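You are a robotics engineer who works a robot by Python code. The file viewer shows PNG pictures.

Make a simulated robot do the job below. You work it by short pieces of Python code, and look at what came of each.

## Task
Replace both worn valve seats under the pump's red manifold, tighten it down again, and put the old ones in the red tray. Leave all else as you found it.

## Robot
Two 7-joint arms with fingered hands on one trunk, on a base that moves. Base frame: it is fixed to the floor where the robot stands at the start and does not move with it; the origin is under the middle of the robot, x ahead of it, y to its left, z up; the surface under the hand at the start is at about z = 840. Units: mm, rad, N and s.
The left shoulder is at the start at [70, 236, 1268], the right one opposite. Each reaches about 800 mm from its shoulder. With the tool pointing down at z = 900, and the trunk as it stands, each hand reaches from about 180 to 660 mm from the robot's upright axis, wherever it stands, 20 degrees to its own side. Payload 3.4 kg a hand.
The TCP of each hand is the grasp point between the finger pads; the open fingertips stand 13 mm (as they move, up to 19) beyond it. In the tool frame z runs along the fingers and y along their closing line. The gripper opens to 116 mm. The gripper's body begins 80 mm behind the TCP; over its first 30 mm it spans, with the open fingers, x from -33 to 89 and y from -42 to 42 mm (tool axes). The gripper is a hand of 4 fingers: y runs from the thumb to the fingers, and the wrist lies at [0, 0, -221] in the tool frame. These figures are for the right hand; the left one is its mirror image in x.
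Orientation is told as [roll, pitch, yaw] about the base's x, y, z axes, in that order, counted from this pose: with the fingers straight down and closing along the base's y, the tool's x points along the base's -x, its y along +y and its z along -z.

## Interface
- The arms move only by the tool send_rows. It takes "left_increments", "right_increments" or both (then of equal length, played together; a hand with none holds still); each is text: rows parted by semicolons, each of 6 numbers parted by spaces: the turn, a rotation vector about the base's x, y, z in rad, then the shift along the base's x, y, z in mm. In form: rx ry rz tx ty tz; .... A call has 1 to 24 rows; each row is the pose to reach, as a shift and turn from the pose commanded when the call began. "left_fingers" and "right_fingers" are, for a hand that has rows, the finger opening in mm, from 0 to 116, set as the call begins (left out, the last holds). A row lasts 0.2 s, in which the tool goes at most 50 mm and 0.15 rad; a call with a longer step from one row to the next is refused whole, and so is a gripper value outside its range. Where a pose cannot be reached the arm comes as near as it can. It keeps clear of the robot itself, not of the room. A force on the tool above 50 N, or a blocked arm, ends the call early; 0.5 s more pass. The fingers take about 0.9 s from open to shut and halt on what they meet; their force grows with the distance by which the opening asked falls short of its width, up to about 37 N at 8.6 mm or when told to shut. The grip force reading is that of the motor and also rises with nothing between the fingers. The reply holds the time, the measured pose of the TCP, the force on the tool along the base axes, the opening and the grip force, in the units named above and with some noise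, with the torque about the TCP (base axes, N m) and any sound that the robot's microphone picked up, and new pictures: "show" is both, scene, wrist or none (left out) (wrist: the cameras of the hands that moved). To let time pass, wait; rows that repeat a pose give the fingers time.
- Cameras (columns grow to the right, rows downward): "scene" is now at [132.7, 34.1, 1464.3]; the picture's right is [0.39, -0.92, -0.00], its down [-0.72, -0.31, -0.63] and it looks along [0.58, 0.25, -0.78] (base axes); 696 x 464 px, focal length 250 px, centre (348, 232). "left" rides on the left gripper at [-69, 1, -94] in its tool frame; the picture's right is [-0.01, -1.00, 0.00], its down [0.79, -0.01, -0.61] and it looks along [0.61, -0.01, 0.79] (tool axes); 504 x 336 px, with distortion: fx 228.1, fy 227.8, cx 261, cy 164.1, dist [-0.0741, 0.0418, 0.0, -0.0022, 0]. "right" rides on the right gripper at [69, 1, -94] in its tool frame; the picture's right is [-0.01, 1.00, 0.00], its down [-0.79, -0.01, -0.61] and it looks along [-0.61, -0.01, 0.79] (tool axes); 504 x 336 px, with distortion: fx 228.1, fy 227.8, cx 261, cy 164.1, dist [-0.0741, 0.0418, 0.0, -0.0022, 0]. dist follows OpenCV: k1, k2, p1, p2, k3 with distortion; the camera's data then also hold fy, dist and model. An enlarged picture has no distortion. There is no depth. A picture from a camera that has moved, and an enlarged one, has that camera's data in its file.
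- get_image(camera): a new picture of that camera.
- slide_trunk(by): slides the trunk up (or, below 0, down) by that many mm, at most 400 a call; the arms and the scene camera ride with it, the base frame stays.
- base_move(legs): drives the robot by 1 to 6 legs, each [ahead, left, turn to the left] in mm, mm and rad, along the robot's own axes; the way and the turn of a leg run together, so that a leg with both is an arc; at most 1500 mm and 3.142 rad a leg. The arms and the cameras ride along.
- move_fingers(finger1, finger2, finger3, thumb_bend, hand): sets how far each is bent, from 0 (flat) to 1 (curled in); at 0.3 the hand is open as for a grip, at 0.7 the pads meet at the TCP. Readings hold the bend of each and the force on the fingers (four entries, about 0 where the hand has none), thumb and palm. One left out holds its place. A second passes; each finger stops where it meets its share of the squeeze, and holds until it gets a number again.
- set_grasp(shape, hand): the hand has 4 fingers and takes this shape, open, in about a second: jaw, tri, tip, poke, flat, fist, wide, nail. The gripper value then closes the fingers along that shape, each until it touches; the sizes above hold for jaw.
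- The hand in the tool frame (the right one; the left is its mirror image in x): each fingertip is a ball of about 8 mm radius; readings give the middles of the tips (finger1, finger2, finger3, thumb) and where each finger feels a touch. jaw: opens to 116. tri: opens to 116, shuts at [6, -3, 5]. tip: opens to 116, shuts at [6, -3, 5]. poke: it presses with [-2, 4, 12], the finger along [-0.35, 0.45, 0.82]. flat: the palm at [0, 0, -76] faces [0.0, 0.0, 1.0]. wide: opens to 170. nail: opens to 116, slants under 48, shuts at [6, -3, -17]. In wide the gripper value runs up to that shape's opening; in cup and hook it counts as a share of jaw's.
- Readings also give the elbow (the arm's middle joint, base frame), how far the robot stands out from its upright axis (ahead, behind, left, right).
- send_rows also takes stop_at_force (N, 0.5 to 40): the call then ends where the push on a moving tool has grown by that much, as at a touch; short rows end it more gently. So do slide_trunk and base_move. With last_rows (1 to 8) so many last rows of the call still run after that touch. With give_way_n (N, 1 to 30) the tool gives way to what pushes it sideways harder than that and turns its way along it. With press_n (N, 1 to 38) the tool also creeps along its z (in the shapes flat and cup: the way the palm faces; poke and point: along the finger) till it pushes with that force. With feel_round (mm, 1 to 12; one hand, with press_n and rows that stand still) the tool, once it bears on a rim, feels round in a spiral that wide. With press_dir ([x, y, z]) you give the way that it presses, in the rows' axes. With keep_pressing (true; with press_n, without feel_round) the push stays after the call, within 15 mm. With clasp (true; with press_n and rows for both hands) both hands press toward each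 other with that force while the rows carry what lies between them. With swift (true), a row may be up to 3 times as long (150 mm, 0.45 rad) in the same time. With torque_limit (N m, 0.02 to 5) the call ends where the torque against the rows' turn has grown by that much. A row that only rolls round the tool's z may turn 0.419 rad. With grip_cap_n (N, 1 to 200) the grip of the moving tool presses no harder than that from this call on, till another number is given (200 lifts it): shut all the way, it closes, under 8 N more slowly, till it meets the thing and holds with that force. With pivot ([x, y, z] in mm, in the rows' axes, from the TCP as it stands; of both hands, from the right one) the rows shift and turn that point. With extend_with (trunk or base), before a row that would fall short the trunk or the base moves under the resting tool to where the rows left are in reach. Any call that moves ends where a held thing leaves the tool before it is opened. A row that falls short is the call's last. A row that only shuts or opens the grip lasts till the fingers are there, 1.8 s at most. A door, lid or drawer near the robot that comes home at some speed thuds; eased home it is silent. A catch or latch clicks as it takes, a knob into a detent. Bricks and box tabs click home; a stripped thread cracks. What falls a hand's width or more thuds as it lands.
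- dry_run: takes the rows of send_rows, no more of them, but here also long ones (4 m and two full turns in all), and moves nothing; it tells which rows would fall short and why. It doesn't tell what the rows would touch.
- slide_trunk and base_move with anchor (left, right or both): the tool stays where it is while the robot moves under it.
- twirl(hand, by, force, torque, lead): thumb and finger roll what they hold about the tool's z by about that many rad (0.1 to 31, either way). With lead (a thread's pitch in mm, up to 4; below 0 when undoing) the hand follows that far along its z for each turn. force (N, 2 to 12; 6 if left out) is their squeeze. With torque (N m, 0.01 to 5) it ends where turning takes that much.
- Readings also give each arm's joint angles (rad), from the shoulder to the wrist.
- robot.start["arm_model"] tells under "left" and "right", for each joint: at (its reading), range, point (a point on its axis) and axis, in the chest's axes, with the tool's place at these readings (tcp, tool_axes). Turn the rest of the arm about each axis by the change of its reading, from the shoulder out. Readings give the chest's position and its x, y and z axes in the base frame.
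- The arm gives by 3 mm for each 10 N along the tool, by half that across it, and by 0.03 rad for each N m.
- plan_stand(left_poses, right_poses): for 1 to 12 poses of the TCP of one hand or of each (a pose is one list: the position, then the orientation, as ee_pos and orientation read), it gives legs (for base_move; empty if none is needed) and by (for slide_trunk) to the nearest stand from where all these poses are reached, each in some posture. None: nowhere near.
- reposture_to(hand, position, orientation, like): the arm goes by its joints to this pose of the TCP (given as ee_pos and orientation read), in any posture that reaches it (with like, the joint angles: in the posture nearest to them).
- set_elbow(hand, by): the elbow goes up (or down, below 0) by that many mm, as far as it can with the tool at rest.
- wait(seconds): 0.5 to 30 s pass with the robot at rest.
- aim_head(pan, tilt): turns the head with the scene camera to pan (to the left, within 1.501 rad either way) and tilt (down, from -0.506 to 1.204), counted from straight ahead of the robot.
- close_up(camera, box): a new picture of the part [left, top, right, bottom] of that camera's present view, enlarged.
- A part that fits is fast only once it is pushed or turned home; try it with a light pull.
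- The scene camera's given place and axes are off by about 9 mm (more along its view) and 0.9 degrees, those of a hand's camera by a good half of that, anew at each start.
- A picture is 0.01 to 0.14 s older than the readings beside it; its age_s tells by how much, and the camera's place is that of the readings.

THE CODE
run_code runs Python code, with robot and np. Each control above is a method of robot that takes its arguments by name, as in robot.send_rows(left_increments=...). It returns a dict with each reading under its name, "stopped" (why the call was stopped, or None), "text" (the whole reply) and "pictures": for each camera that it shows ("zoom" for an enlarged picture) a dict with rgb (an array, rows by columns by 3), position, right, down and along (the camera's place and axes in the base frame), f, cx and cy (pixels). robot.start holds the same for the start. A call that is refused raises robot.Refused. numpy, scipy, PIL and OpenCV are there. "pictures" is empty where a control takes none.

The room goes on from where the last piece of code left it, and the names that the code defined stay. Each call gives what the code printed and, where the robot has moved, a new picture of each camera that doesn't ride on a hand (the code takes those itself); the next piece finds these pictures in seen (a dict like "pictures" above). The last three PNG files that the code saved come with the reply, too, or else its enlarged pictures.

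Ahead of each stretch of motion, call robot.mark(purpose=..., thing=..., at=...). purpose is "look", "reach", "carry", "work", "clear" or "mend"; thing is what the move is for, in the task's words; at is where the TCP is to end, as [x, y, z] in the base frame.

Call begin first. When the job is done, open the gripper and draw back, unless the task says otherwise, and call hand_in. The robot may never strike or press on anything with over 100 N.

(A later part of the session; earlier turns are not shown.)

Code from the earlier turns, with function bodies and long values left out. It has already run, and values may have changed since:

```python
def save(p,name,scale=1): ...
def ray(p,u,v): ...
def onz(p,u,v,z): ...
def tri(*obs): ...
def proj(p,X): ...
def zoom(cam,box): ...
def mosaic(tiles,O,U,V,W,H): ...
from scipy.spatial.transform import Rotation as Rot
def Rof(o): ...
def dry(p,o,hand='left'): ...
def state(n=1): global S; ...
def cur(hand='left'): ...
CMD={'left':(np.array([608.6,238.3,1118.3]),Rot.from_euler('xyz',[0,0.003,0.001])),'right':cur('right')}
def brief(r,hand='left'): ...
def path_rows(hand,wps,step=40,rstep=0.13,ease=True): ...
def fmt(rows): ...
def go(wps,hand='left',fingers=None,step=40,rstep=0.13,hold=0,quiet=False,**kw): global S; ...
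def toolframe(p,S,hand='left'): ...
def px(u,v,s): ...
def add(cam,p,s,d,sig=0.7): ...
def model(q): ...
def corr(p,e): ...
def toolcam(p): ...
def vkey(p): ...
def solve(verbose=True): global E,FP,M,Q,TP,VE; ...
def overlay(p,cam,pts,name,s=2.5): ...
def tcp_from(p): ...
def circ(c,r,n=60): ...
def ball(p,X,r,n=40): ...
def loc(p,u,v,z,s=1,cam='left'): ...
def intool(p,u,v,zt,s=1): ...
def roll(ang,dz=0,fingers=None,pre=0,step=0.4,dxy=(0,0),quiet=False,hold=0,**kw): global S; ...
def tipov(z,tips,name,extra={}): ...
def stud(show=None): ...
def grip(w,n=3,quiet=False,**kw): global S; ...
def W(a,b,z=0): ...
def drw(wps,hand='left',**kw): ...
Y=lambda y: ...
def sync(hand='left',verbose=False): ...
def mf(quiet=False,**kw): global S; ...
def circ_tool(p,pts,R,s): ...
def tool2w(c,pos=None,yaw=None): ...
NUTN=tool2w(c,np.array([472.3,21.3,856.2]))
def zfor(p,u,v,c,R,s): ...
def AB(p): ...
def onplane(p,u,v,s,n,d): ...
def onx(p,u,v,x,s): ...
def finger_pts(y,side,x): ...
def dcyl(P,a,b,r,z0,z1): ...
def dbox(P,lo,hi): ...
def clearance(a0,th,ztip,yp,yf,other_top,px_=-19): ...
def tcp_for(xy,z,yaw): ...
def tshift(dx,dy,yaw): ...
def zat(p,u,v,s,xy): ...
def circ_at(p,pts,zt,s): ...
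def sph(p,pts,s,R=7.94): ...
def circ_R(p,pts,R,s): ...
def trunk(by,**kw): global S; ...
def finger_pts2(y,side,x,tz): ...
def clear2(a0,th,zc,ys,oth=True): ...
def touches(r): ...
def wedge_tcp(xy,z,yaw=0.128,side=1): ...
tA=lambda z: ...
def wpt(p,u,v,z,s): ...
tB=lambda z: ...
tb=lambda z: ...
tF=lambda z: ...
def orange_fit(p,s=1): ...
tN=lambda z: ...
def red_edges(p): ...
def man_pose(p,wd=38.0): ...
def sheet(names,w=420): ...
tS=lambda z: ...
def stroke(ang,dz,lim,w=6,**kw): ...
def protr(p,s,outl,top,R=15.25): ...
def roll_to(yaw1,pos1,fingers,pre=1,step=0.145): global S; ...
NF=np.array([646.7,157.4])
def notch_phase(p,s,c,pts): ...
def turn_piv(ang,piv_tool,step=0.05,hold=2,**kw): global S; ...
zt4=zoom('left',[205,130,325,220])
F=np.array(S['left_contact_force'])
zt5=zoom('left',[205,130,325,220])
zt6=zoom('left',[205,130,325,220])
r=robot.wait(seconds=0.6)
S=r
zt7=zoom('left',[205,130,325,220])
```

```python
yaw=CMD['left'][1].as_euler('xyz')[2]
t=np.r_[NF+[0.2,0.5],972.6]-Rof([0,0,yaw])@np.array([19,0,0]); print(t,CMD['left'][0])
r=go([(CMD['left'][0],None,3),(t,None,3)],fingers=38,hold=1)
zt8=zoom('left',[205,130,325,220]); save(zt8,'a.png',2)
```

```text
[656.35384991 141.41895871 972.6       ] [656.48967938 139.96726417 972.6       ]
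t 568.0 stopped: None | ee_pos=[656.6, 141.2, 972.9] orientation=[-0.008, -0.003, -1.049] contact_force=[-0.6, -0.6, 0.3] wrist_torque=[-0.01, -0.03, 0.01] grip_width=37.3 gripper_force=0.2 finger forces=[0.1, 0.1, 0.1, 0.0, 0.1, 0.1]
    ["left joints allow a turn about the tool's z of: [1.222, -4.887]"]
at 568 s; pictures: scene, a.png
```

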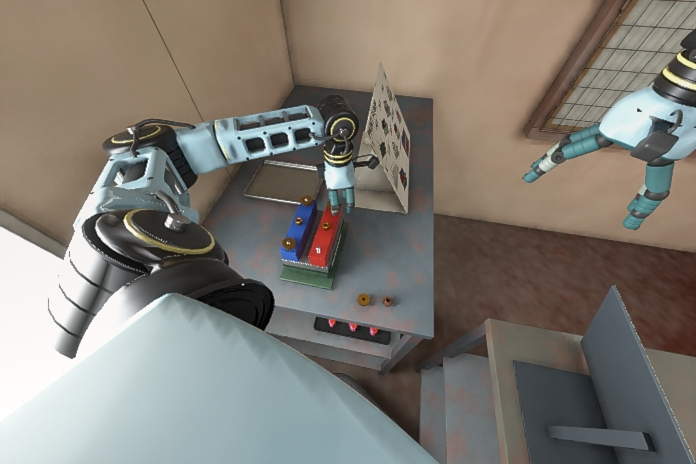

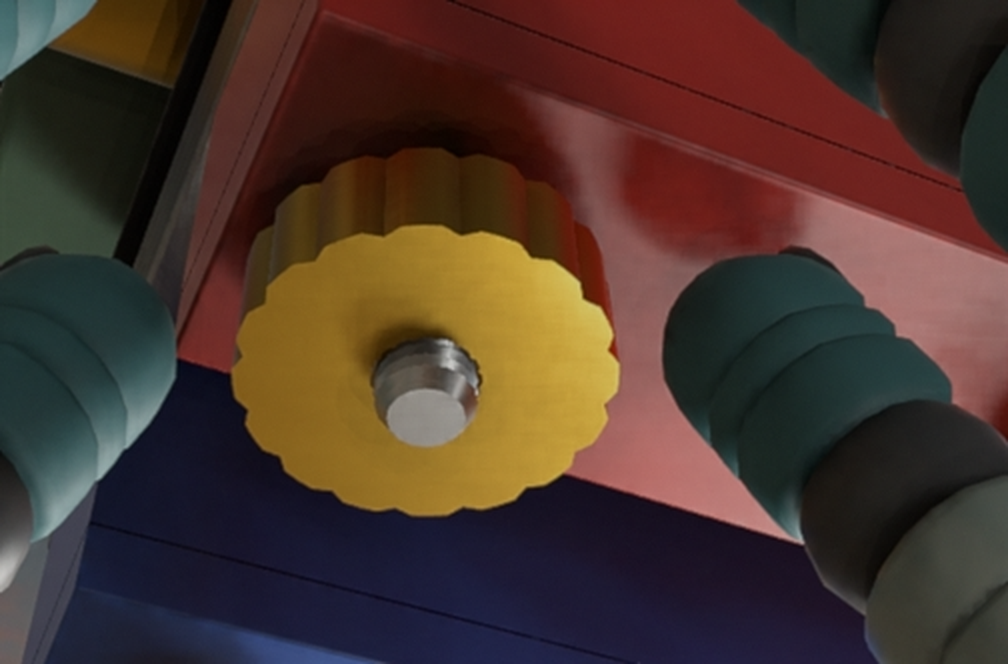

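```python
pr=protr(zt8,2,[(231,378),(620,372),(422,224),(430,517),(345,238),(497,234)],(426,418)); print(pr)
print(notch_phase(zt8,2,pr[1],[(385,236),(461,235),(314,262),(529,257)]))
r=grip(13,n=2)
r=turn_piv(-0.9,(18.8,0),step=0.15,hold=0,torque_limit=0.2)
zt9=zoom('left',[205,130,325,220]); save(zt9,'a.png',2)
```

```text
(np.float64(4.15), array([17.8, -0.4,  0. ]))
[11.1  9.3 14.2  8. ]
t 573.3 stopped: None | ee_pos=[658.9, 140.0, 973.0] orientation=[-0.01, -0.005, -1.049] contact_force=[1.0, -3.4, -2.4] wrist_torque=[-0.05, 0.01, 0.05] grip_width=20.3 gripper_force=32.1 finger forces=[0.1, 27.0, 27.6, 0.0, 0.0, 0.1]
    ["left joints allow a turn about the tool's z of: [1.222, -4.887]"]
    [[-18.9, 3.2, -2.1], [18.6, 18.3, 4.2], [19.4, -19.3, 4.2], [-18.8, -7.3, -0.2]] ['left_touch: [-, [20.2, 14.1, 3.5], [20.1, -16.1, 3.9], -]']
t 574.7 stopped: stopped in row 5 (left hand): the torque grew by the amount asked; the commanded pose is now the measured one | ee_pos=[649.6, 136.9, 972.7] orientation=[-0.009, -0.005, -1.511] contact_force=[-1.9, -0.4, -1.3] wrist_torque=[-0.02, -0.04, 0.02] grip_width=20.5 gripper_force=32.2 finger forces=[0.0, 27.6, 28.6, 0.0, 0.0, 0.1]
    ["left joints allow a turn about the tool's z of: [0.698, -5.236]", 'stopped in row 5 (left hand): the torque grew by the amount asked; the commanded pose is now the measured one']
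   turned -0.462 torque about nut -0.016 ['left_touch: [-, [19.0, 13.1, 4.5], [19.6, -16.3, 3.3], -]']
at 575 s; pictures: scene, a.png
```

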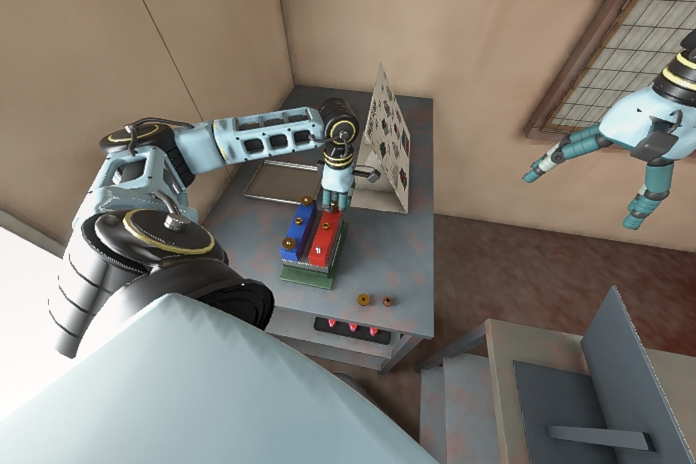

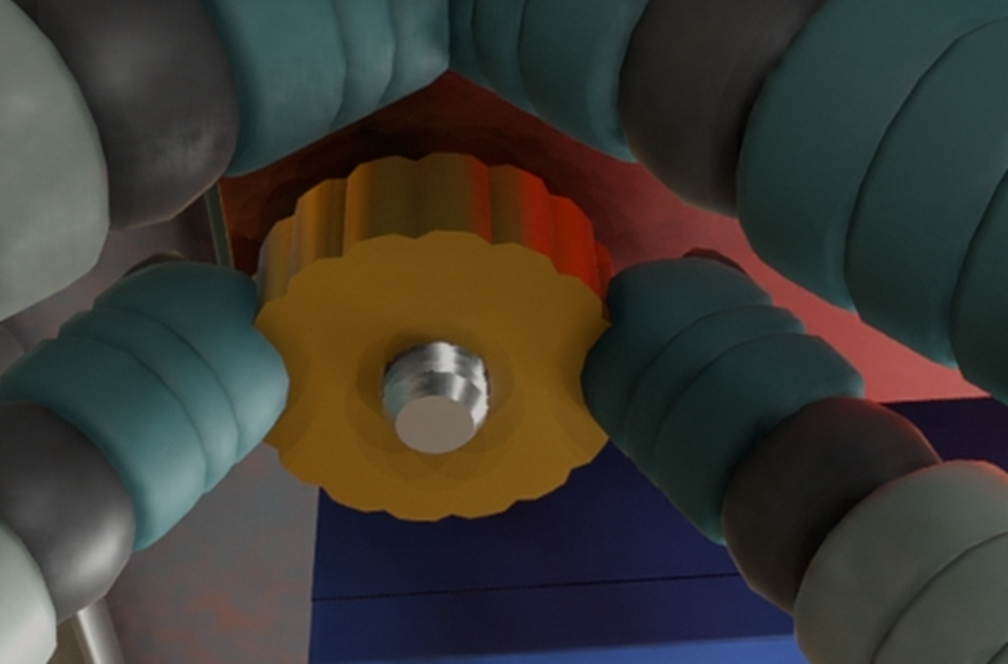

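```python
pr=protr(zt9,2,[(452,231),(385,235),(420,520),(470,517),(520,245),(320,260),(350,508),(560,487)],(435,424)); print(pr)
print(notch_phase(zt9,2,pr[1],[(416,240),(492,245),(343,256)]))
print(notch_phase(zt8,2,np.array([17.8,-0.4,0]),[(385,236)]) if False else '')
```

```text
(np.float64(4.25), array([18.3, -1.1,  0. ]))
[18.5 16.5  0.7]
at 575 s; pictures: none, as the robot has not moved
```

```python
r=turn_piv(-0.6,(18.5,-0.5),step=0.15,hold=0,torque_limit=0.33)
zt10=zoom('left',[205,130,325,220]); save(zt10,'a.png',2)
```

```text
t 577.8 stopped: stopped in row 3 (left hand): the torque grew by the amount asked; the commanded pose is now the measured one | ee_pos=[644.6, 138.2, 971.2] orientation=[-0.008, -0.004, -1.705] contact_force=[-0.6, 1.1, -0.3] wrist_torque=[0.0, 0.03, 0.07] grip_width=20.5 gripper_force=32.5 finger forces=[0.0, 28.7, 29.2, 0.0, 0.1, 0.0]
    ["left joints allow a turn about the tool's z of: [0.524, -5.585]", 'stopped in row 3 (left hand): the torque grew by the amount asked; the commanded pose is now the measured one']
   turned -0.194 torque about nut 0.057 ['left_touch: [-, [17.9, 12.9, 4.2], [19.0, -15.8, 4.6], -]']
at 578 s; pictures: scene, a.png
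```

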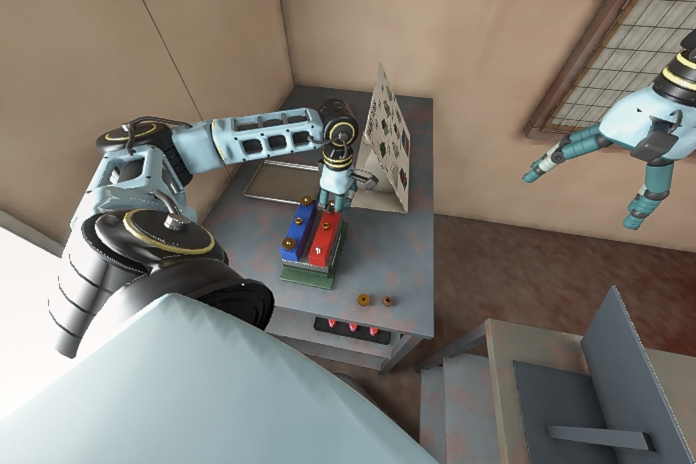

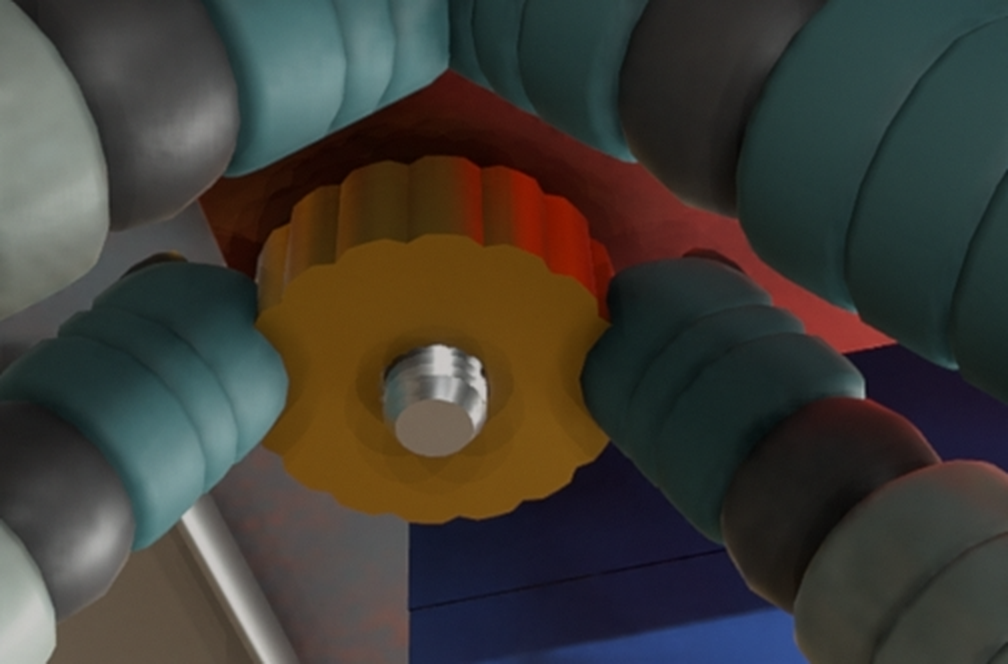

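```python
r=turn_piv(-0.2,(18.7,-0.8),step=0.04,hold=0,torque_limit=0.35)
zt11=zoom('left',[205,130,325,220]); save(zt11,'a.png',2)
```

```text
t 581.1 stopped: stopped in row 4 (left hand): the torque grew by the amount asked; the commanded pose is now the measured one | ee_pos=[643.6, 138.3, 971.7] orientation=[-0.004, -0.005, -1.812] contact_force=[-1.9, -1.0, -0.2] wrist_torque=[-0.01, 0.0, 0.43] grip_width=20.5 gripper_force=31.9 finger forces=[0.1, 30.9, 32.0, 0.0, 0.0, 0.1]
    ["left joints allow a turn about the tool's z of: [0.524, -5.585]", 'stopped in row 4 (left hand): the torque grew by the amount asked; the commanded pose is now the measured one']
   turned -0.107 torque about nut 0.399 ['left_touch: [-, [17.8, 12.9, 4.5], [19.2, -15.9, 3.8], -]']
at 581 s; pictures: scene, a.png
```

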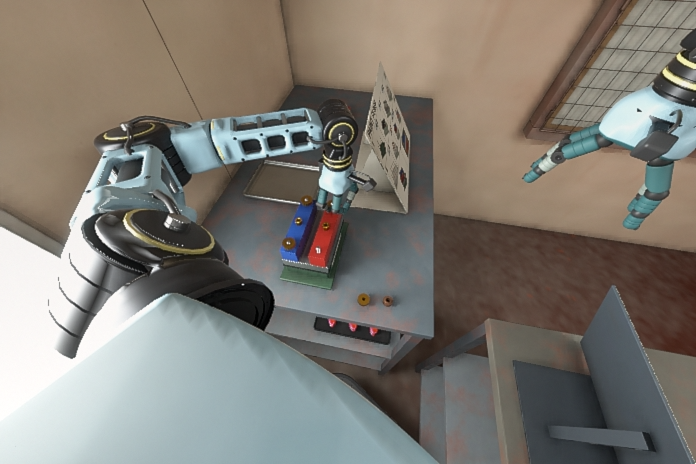

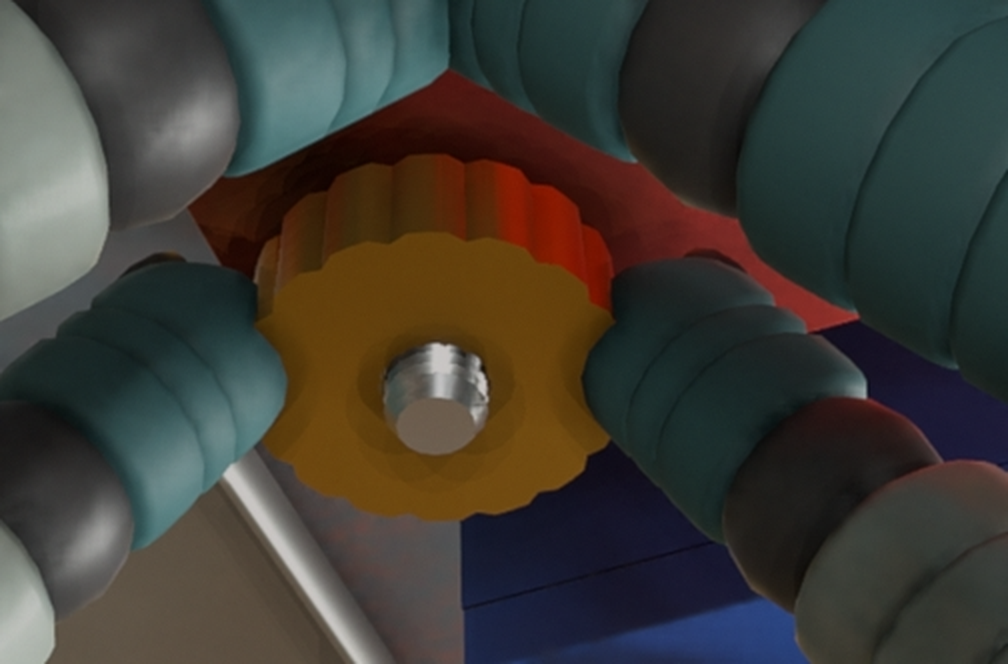

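```python
robot.mark(purpose='clear',thing='far thumb nut',at=(CMD['left'][0]+[0,0,35]).tolist())
CMD['left']=(np.array(S['left_ee_pos']),Y(-1.812)); sync()
p0=CMD['left'][0]
r=go([(p0,None,5),(p0+[0,0,0.5],None,0.25),(p0+[0,0,12],None,6),(p0+[0,-3,34],None,14)],fingers=38,quiet=False)
zf=zoom('left',[205,90,325,180]); save(zf,'b.png',2)
robot.mark(purpose='reach',thing='near thumb nut',at=[NUTN[0],NUTN[1],855])
NN=NUTN[:2]+np.array([-1.5,-0.5])
wps=[(np.array([600,85,1008.]),Y(-1.25),30),(np.r_[NN,965]+[25,10,0],Y(-0.1),32),(np.r_[NN,885],Y(0.55),22)]
t=drw(wps); print(t)
if t.startswith('every'):
    r=go(wps,fingers=27,rstep=0.148,hold=1)
    zn=zoom('left',[170,90,350,240]); save(zn,'a.png',2.5)
```

```text
t 583.7 stopped: None | ee_pos=[644.0, 135.8, 1006.4] orientation=[-0.005, -0.005, -1.826] contact_force=[-0.2, -0.6, 0.1] wrist_torque=[0.02, -0.01, 0.0] grip_width=37.9 gripper_force=0.0 finger forces=[0.0, 0.0, 0.0, 0.0, 0.0, 0.0]
    ["left joints allow a turn about the tool's z of: [0.524, -5.411]"]
every row is in reach
left fingertips at the last pose, as now bent (base frame): [[477.0, 47.0, 880.0], [445.0, 28.0, 881.0], [473.0, -19.0, 880.0], [505.0, 1.0, 880.0]]
t 587.5 stopped: None | ee_pos=[474.9, 13.9, 886.9] orientation=[-0.003, -0.001, 0.542] contact_force=[0.2, 0.4, 1.2] wrist_torque=[0.02, 0.0, 0.01] grip_width=26.6 gripper_force=0.1 finger forces=[0.0, 0.0, 0.0, 0.1, 0.0, 0.1]
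    ["left joints allow a turn about the tool's z of: [3.665, -2.967]"]
at 588 s; pictures: scene, b.png, a.png
```

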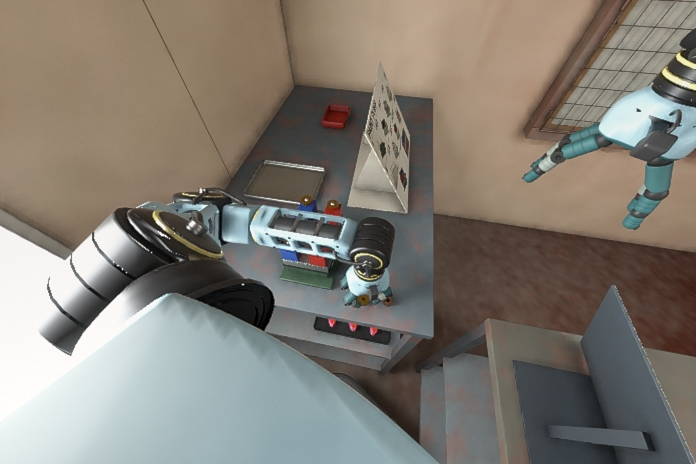

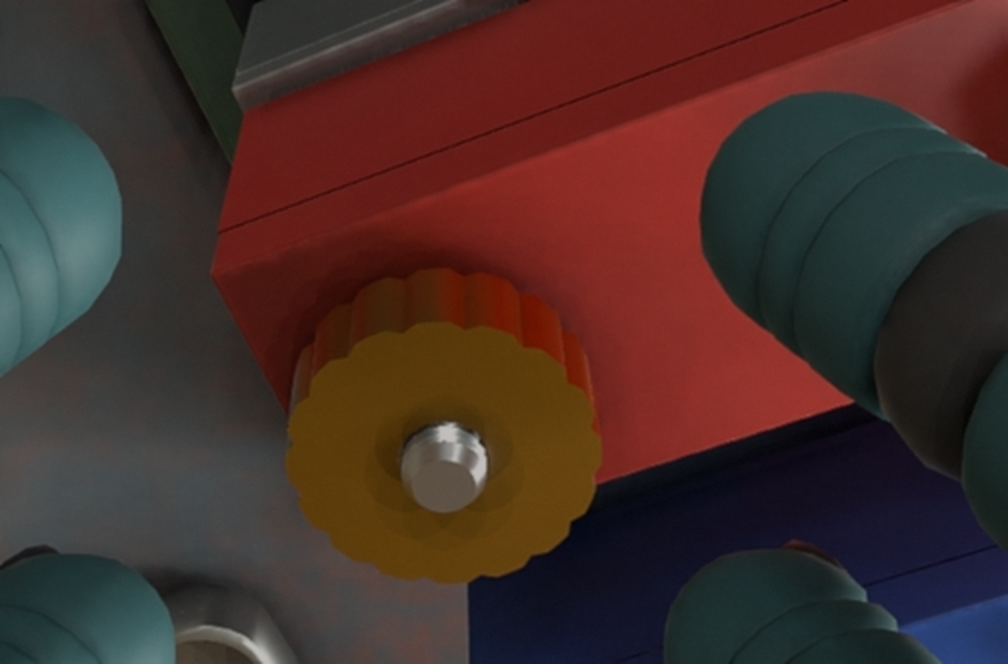

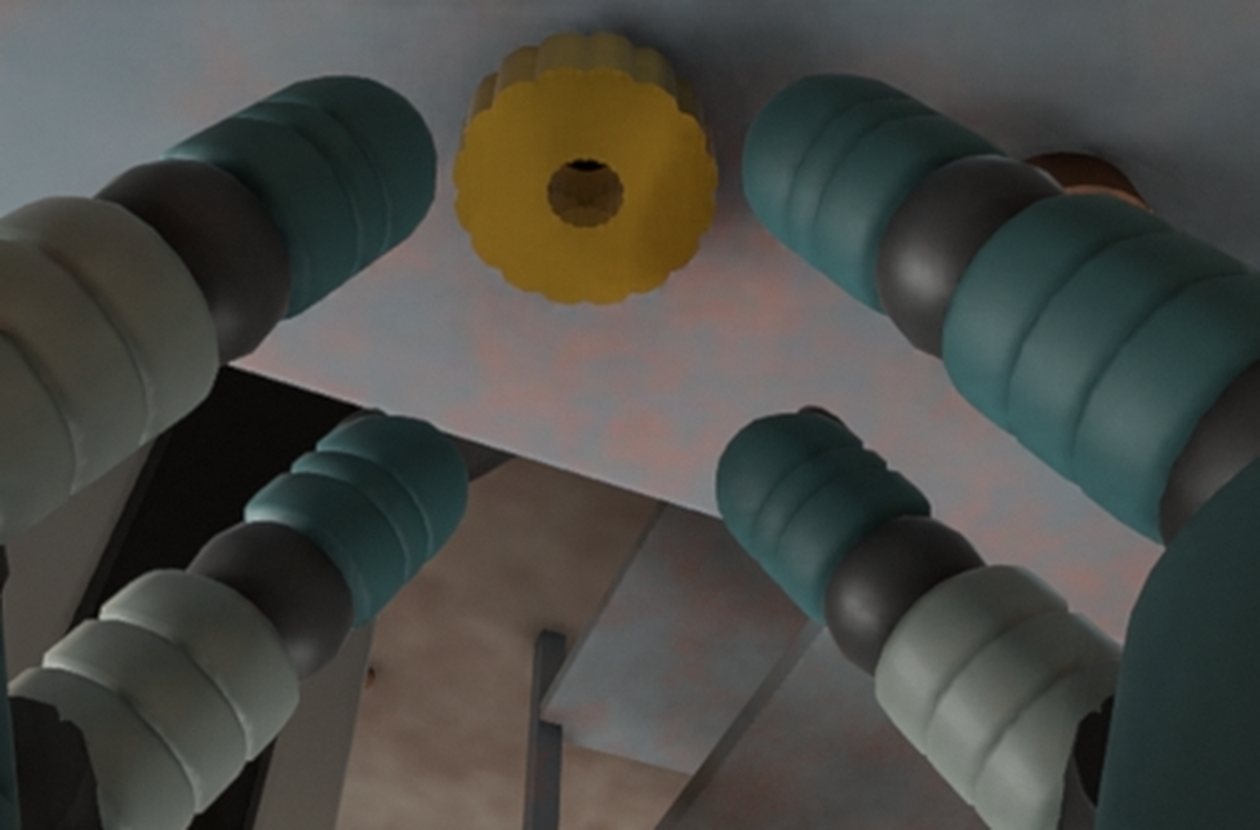

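```python
print('floor seat',onz(corr(zn,E['left']),*px(370,677,2.5),12))
zt=886.9-855
c=intool(zn,585,193,zt,2.5); print(c,tool2w(c)); nf=tool2w(c)[:2]
t=np.r_[nf,855.3]-Rof([0,0,0.55])@np.array([0.0,0,0])
r=go([(t+[0,0,8],None,10),(t,None,2.5)],hold=1,stop_at_force=2.5); print(touches(r))
zn2=zoom('left',[170,90,350,240]); save(zn2,'a.png',2.5)
if not r['stopped']:
    r=mf(finger1=0.70,finger2=0.70,finger3=0.70,thumb_bend=0.70)
    robot.mark(purpose='carry',thing='near thumb nut',at=[512.3,141.5,975.5])
    if sorted(r['left_finger forces'])[-4]>1:
        p0=CMD['left'][0]
        r=go([(p0+[0,0,5],None,2.5),(p0+[0,0,22],None,9)]); print(touches(r))
    zn3=zoom('left',[170,90,350,240]); save(zn3,'b.png',2.5)
```

```text
floor seat [-609.98918044 -299.17308284   12.        ]
[-1.84583447  1.40953342 31.9       ] [475.83087955  15.99415945 854.99777674]
t 589.6 stopped: None | ee_pos=[477.5, 16.0, 854.3] orientation=[-0.003, -0.001, 0.539] contact_force=[-1.0, 0.0, -1.2] wrist_torque=[0.01, 0.01, -0.02] grip_width=26.6 gripper_force=0.1 finger forces=[0.1, 0.0, 0.1, 0.0, 0.1, 0.1]
    ["left joints allow a turn about the tool's z of: [3.665, -2.967]"]
[]
t 590.8 stopped: None | ee_pos=[477.5, 16.0, 854.4] orientation=[-0.003, -0.001, 0.539] contact_force=[0.3, -1.0, 0.8] wrist_torque=[-0.02, 0.0, 0.0] grip_width=1.9 gripper_force=12.1 finger forces=[6.7, 5.6, 7.9, 0.0, 3.3, 0.0]
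    [[-19.5, 8.1, 5.1], [18.7, 8.6, 5.7], [19.2, -9.6, 6.5], [-19.6, -8.7, 4.2]] [0.7, 0.7, 0.69, 0.69] ['left_touch: [[-13.3, 4.8, 4.9], [14.8, 4.3, 5.2], [13.9, -6.0, 5.7], [-12.9, -6.2, 5.2]]']
t 592.0 stopped: None | ee_pos=[476.2, 14.1, 877.2] orientation=[-0.003, -0.001, 0.539] contact_force=[0.5, -0.3, -0.7] wrist_torque=[-0.02, 0.03, 0.0] grip_width=2.7 gripper_force=7.5 finger forces=[3.3, 4.0, 3.5, 0.0, 4.8, 0.0]
    ["left joints allow a turn about the tool's z of: [3.665, -2.967]"]
['left_touch: [[-13.3, 7.4, 3.3], [14.0, 8.0, 4.0], [14.4, -4.1, 3.5], [-13.2, -3.9, 5.9]]']
at 592 s; pictures: scene, a.png, b.png
```

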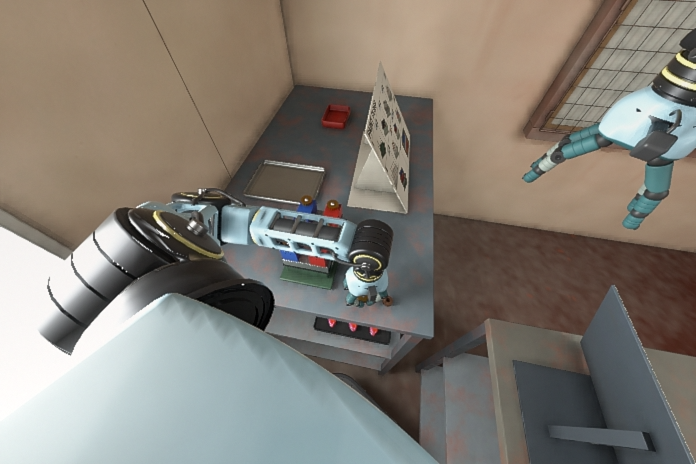

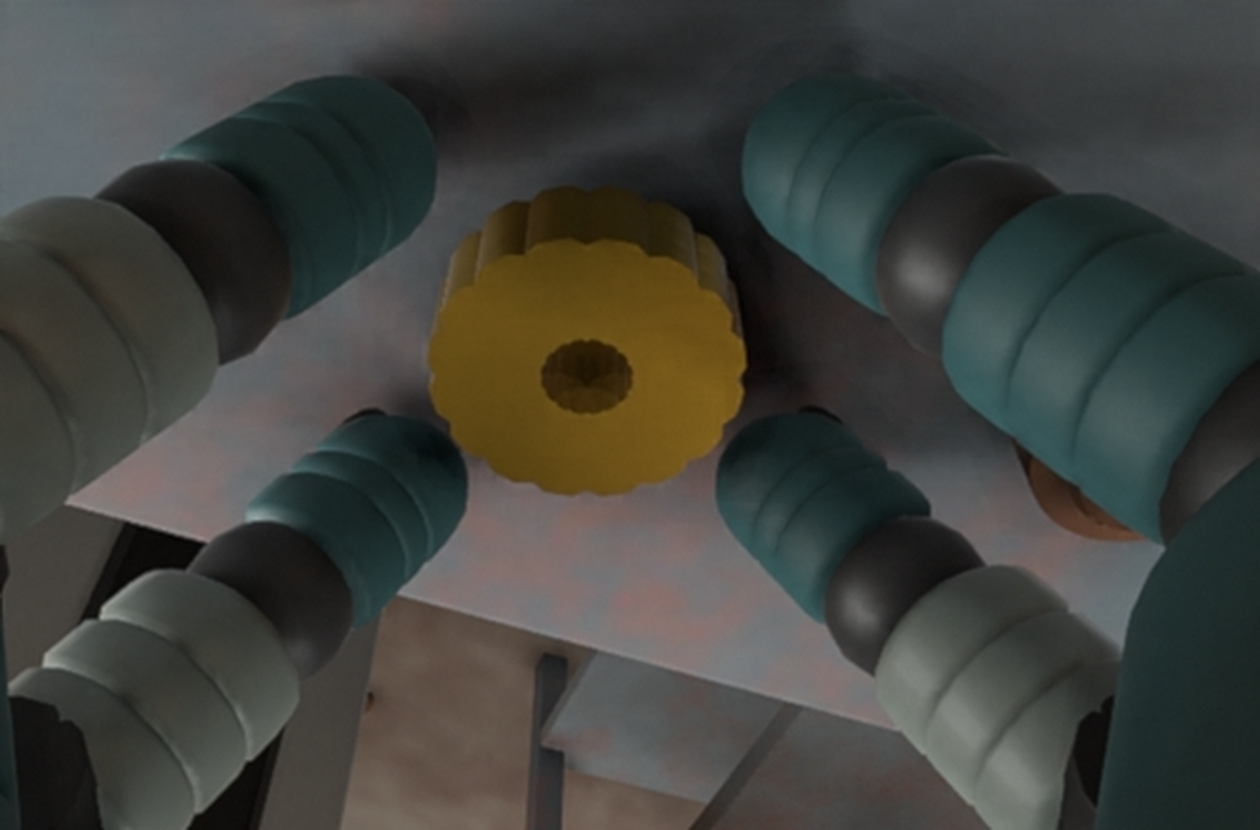

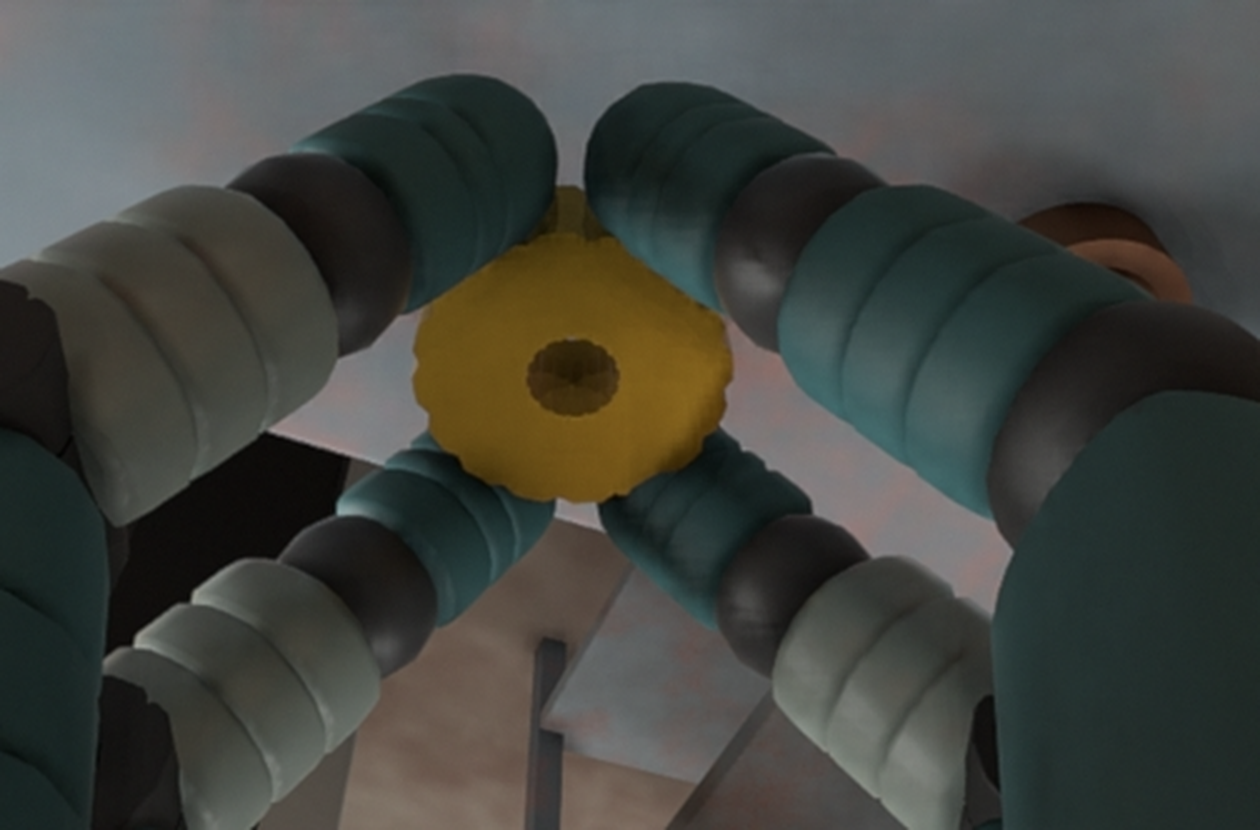

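```python
cn=circ_R(zn3,[(412,368),(734,368),(575,232),(575,503),(455,470),(690,470)],15.25,2.5); print(cn)
STN=np.array([512.2,141.2]); YS=2.5
tS=lambda z: np.r_[STN,z]-Rof([0,0,YS])@np.array([cn[0],cn[1],0])
p0=CMD['left'][0]
wps=[(p0+[2,0,50],Y(0.7),28),(p0+[10,25,125],Y(1.15),32),(tS(1016)-[8,32,0],Y(2.0),28),(tS(1008),Y(2.35),18),(tS(994),Y(YS),8)]
t=drw(wps); print(t)
if t.startswith('every'):
    r=go(wps,rstep=0.148,hold=1); print(touches(r)); print(tS(994))
    zn4=zoom('left',[170,90,350,240]); save(zn4,'a.png',2.5)
    z=zoom('scene',[292,220,347,270]); save(z,'b.png',1.6)
```

```text
[-1.8778949   1.84429104 -4.5       ]
every row is in reach
left fingertips at the last pose, as now bent (base frame): [[494.0, 145.0, 989.0], [523.0, 121.0, 990.0], [535.0, 136.0, 991.0], [506.0, 158.0, 989.0]]
t 596.2 stopped: None | ee_pos=[515.7, 141.4, 994.0] orientation=[0.002, -0.006, 2.492] contact_force=[-0.7, 0.9, -0.1] wrist_torque=[0.01, 0.02, 0.02] grip_width=1.8 gripper_force=6.7 finger forces=[4.3, 3.2, 3.8, 0.1, 2.5, 0.0]
    ["left joints allow a turn about the tool's z of: [5.061, -0.698]"]
['left_touch: [[-14.4, 3.1, 6.2], [12.8, 0.7, 4.8], [12.7, -11.4, 6.6], [-14.9, -7.5, 4.4]]']
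[514.80822032 141.5536742  994.        ]
at 596 s; pictures: scene, a.png, b.png
```

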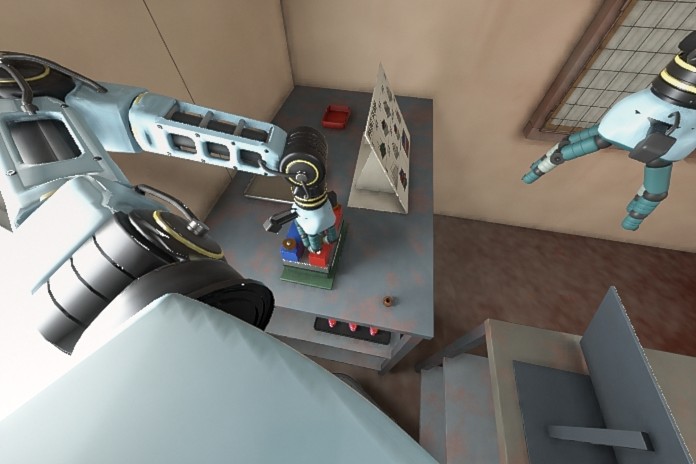

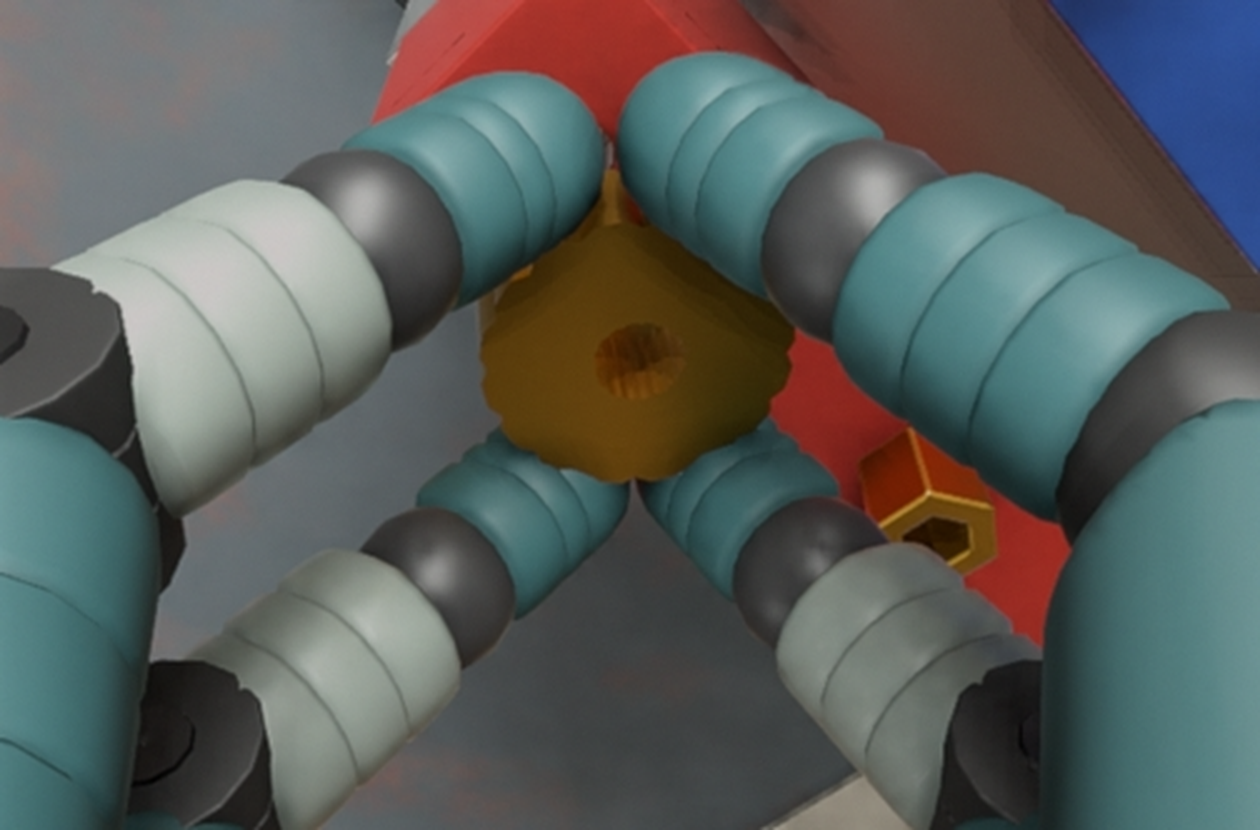

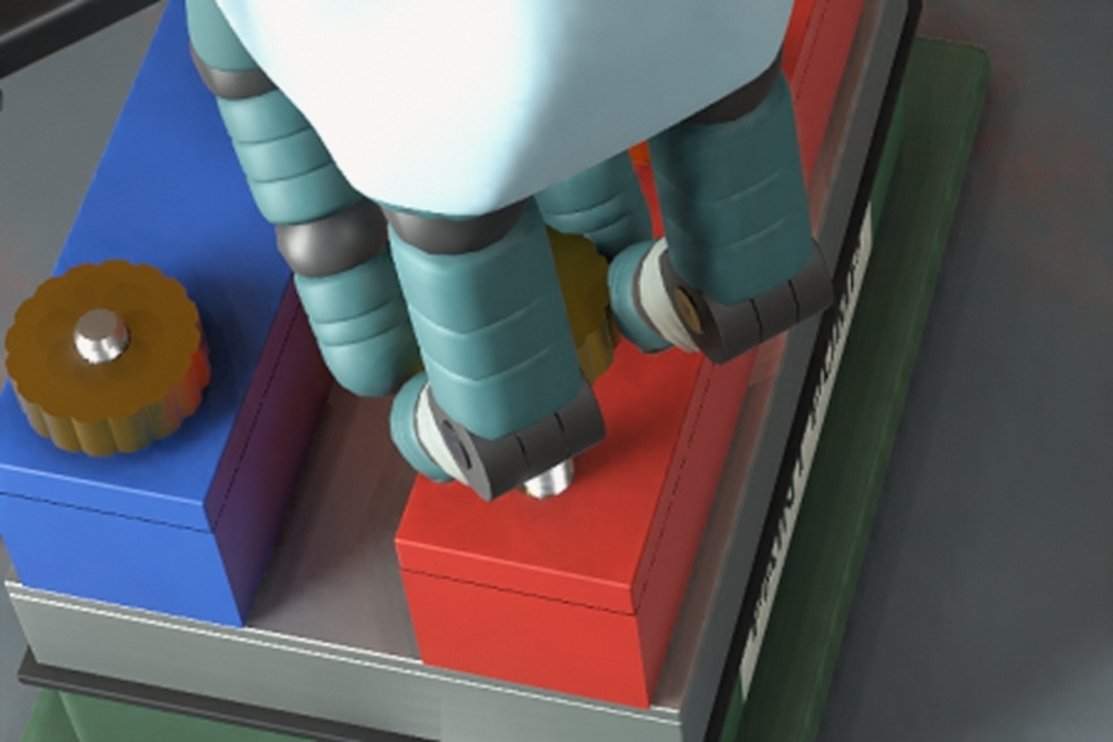

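```python
ct=intool(zn4,640,360,-0.5,2.5); print(ct, intool(zn4,608,140,36,2.5))
t=np.r_[STN,992]-Rof([0,0,YS])@np.array([-0.8,-3.1,0]); print(t)
r=go([(t,None,3)],hold=1); print(touches(r))
zn4=zoom('left',[170,90,350,240]); save(zn4,'a.png',2.5)
z=zoom('scene',[292,220,347,270]); save(z,'b.png',1.6)
```

```text
[-1.45076279 -4.44514094 -0.5       ] [-6.50232083 -1.24114731 36.        ]
[510.98565125 138.23767708 992.        ]
t 597.4 stopped: None | ee_pos=[510.7, 138.9, 993.8] orientation=[0.002, -0.006, 2.492] contact_force=[0.1, 0.6, -0.3] wrist_torque=[-0.01, -0.04, 0.02] grip_width=4.2 gripper_force=3.5 finger forces=[3.3, 0.1, 3.2, 0.1, 0.9, 0.0]
    ["left joints allow a turn about the tool's z of: [5.061, -0.698]"]
['left_touch: [[-13.3, 5.8, 4.6], -, [13.4, -5.4, 5.1], [-12.6, -5.3, 4.3]]']
at 597 s; pictures: scene, a.png, b.png
```

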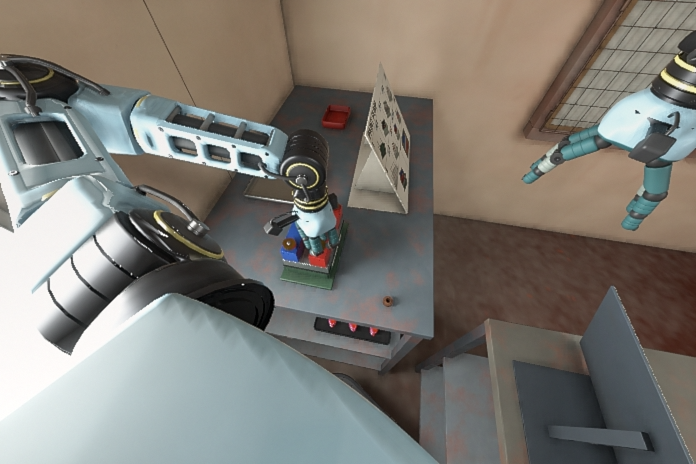

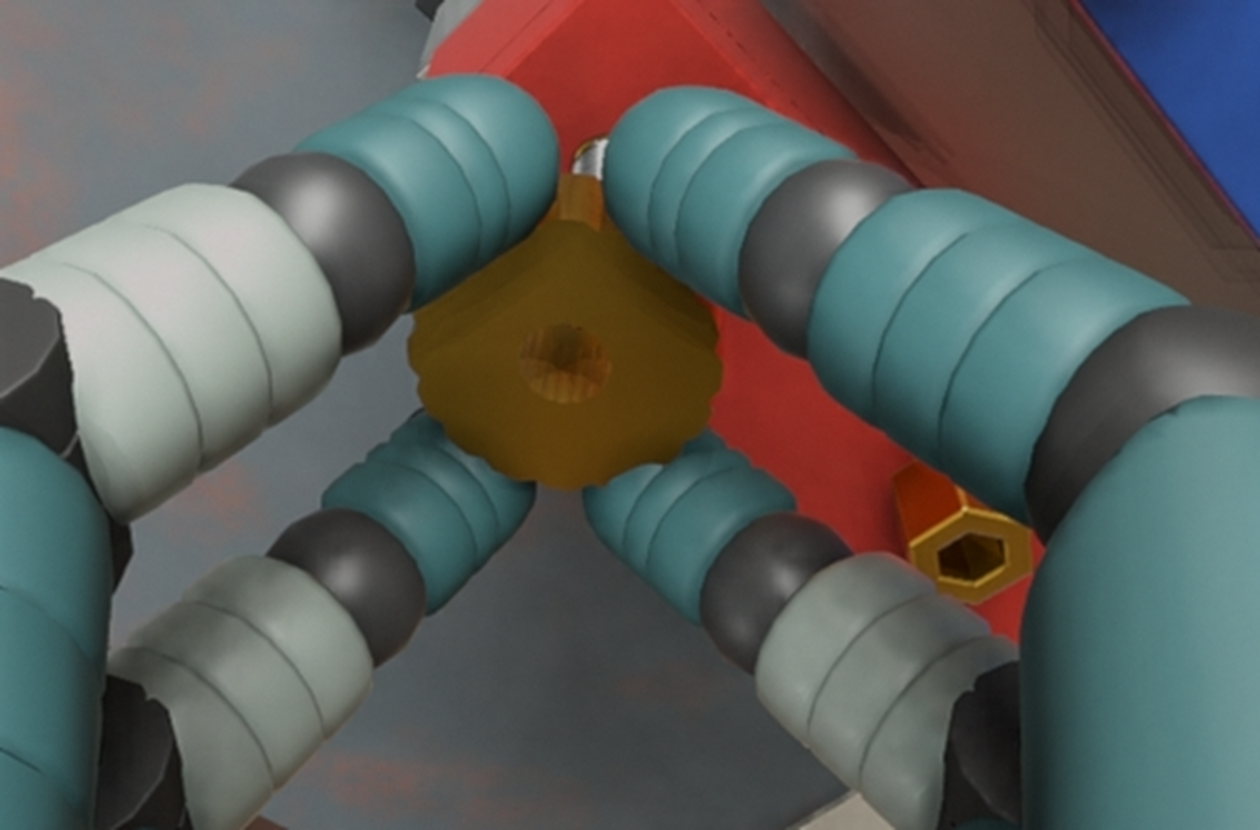

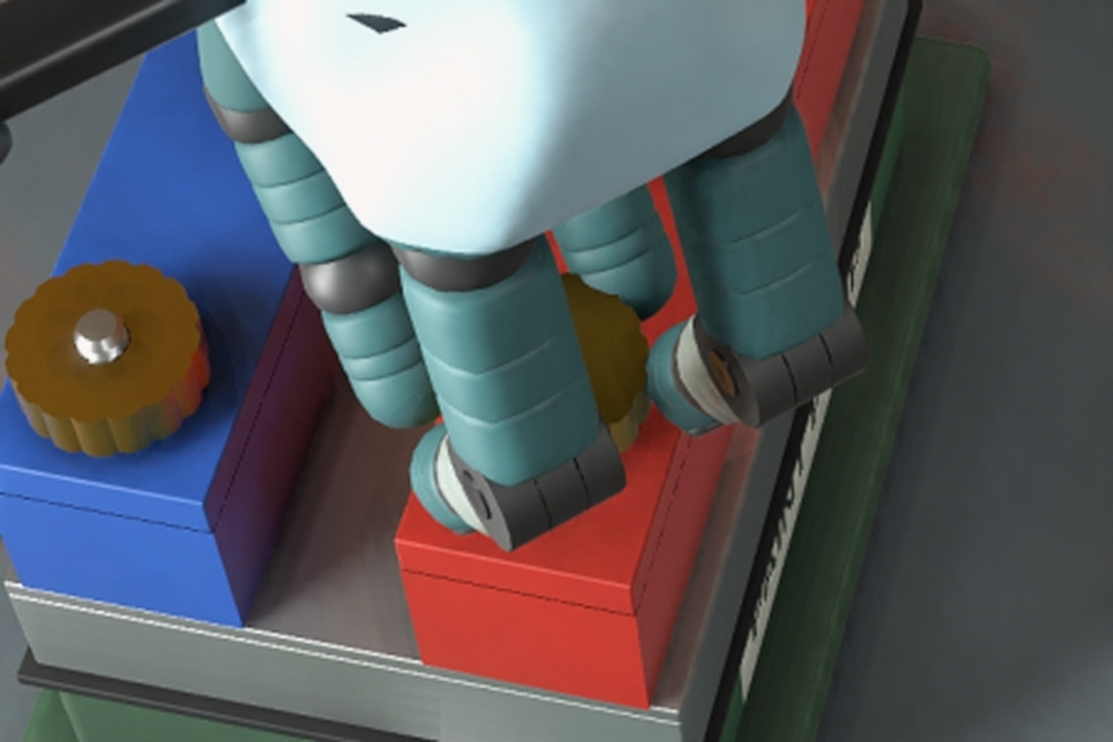

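```python
p0=CMD['left'][0]
q=p0+Rof([0,0,YS])@np.array([-0.4,-2.8,0]); print(q)
r=go([(np.r_[q[:2],991],None,3),(np.r_[q[:2],984],None,1.4)],stop_at_force=2.0); print(touches(r))
CMD['left']=(CMD['left'][0],Y(YS)); print(sync())
zn5=zoom('left',[170,90,350,240]); save(zn5,'a.png',2.5)
z=zoom('scene',[292,220,347,270]); save(z,'b.png',1.6)
```

```text
[512.3409158  140.72026806 992.        ]
t 598.7 stopped: stopped in row 4 (left hand): the force on the tool changed by as much as was asked; the commanded pose now lies on the row's line, as far along as the tool got | ee_pos=[511.8, 141.0, 989.8] orientation=[0.001, -0.007, 2.492] contact_force=[-2.1, 1.2, -0.7] wrist_torque=[-0.02, 0.01, 0.0] grip_width=6.7 gripper_force=9.0 finger forces=[0.0, 1.2, 7.4, 0.0, 9.6, 0.1]
    ["left joints allow a turn about the tool's z of: [5.061, -0.698]", "stopped in row 4 (left hand): the force on the tool changed by as much as was asked; the commanded pose now lies on the row's line, as far along as the tool got"]
['left_touch: [-, [13.4, 6.4, 7.0], [14.1, -8.2, 5.7], [-12.7, -8.3, 3.9]]']
[512.95949232 141.0769533  989.8       ]
at 599 s; pictures: scene, a.png, b.png
```

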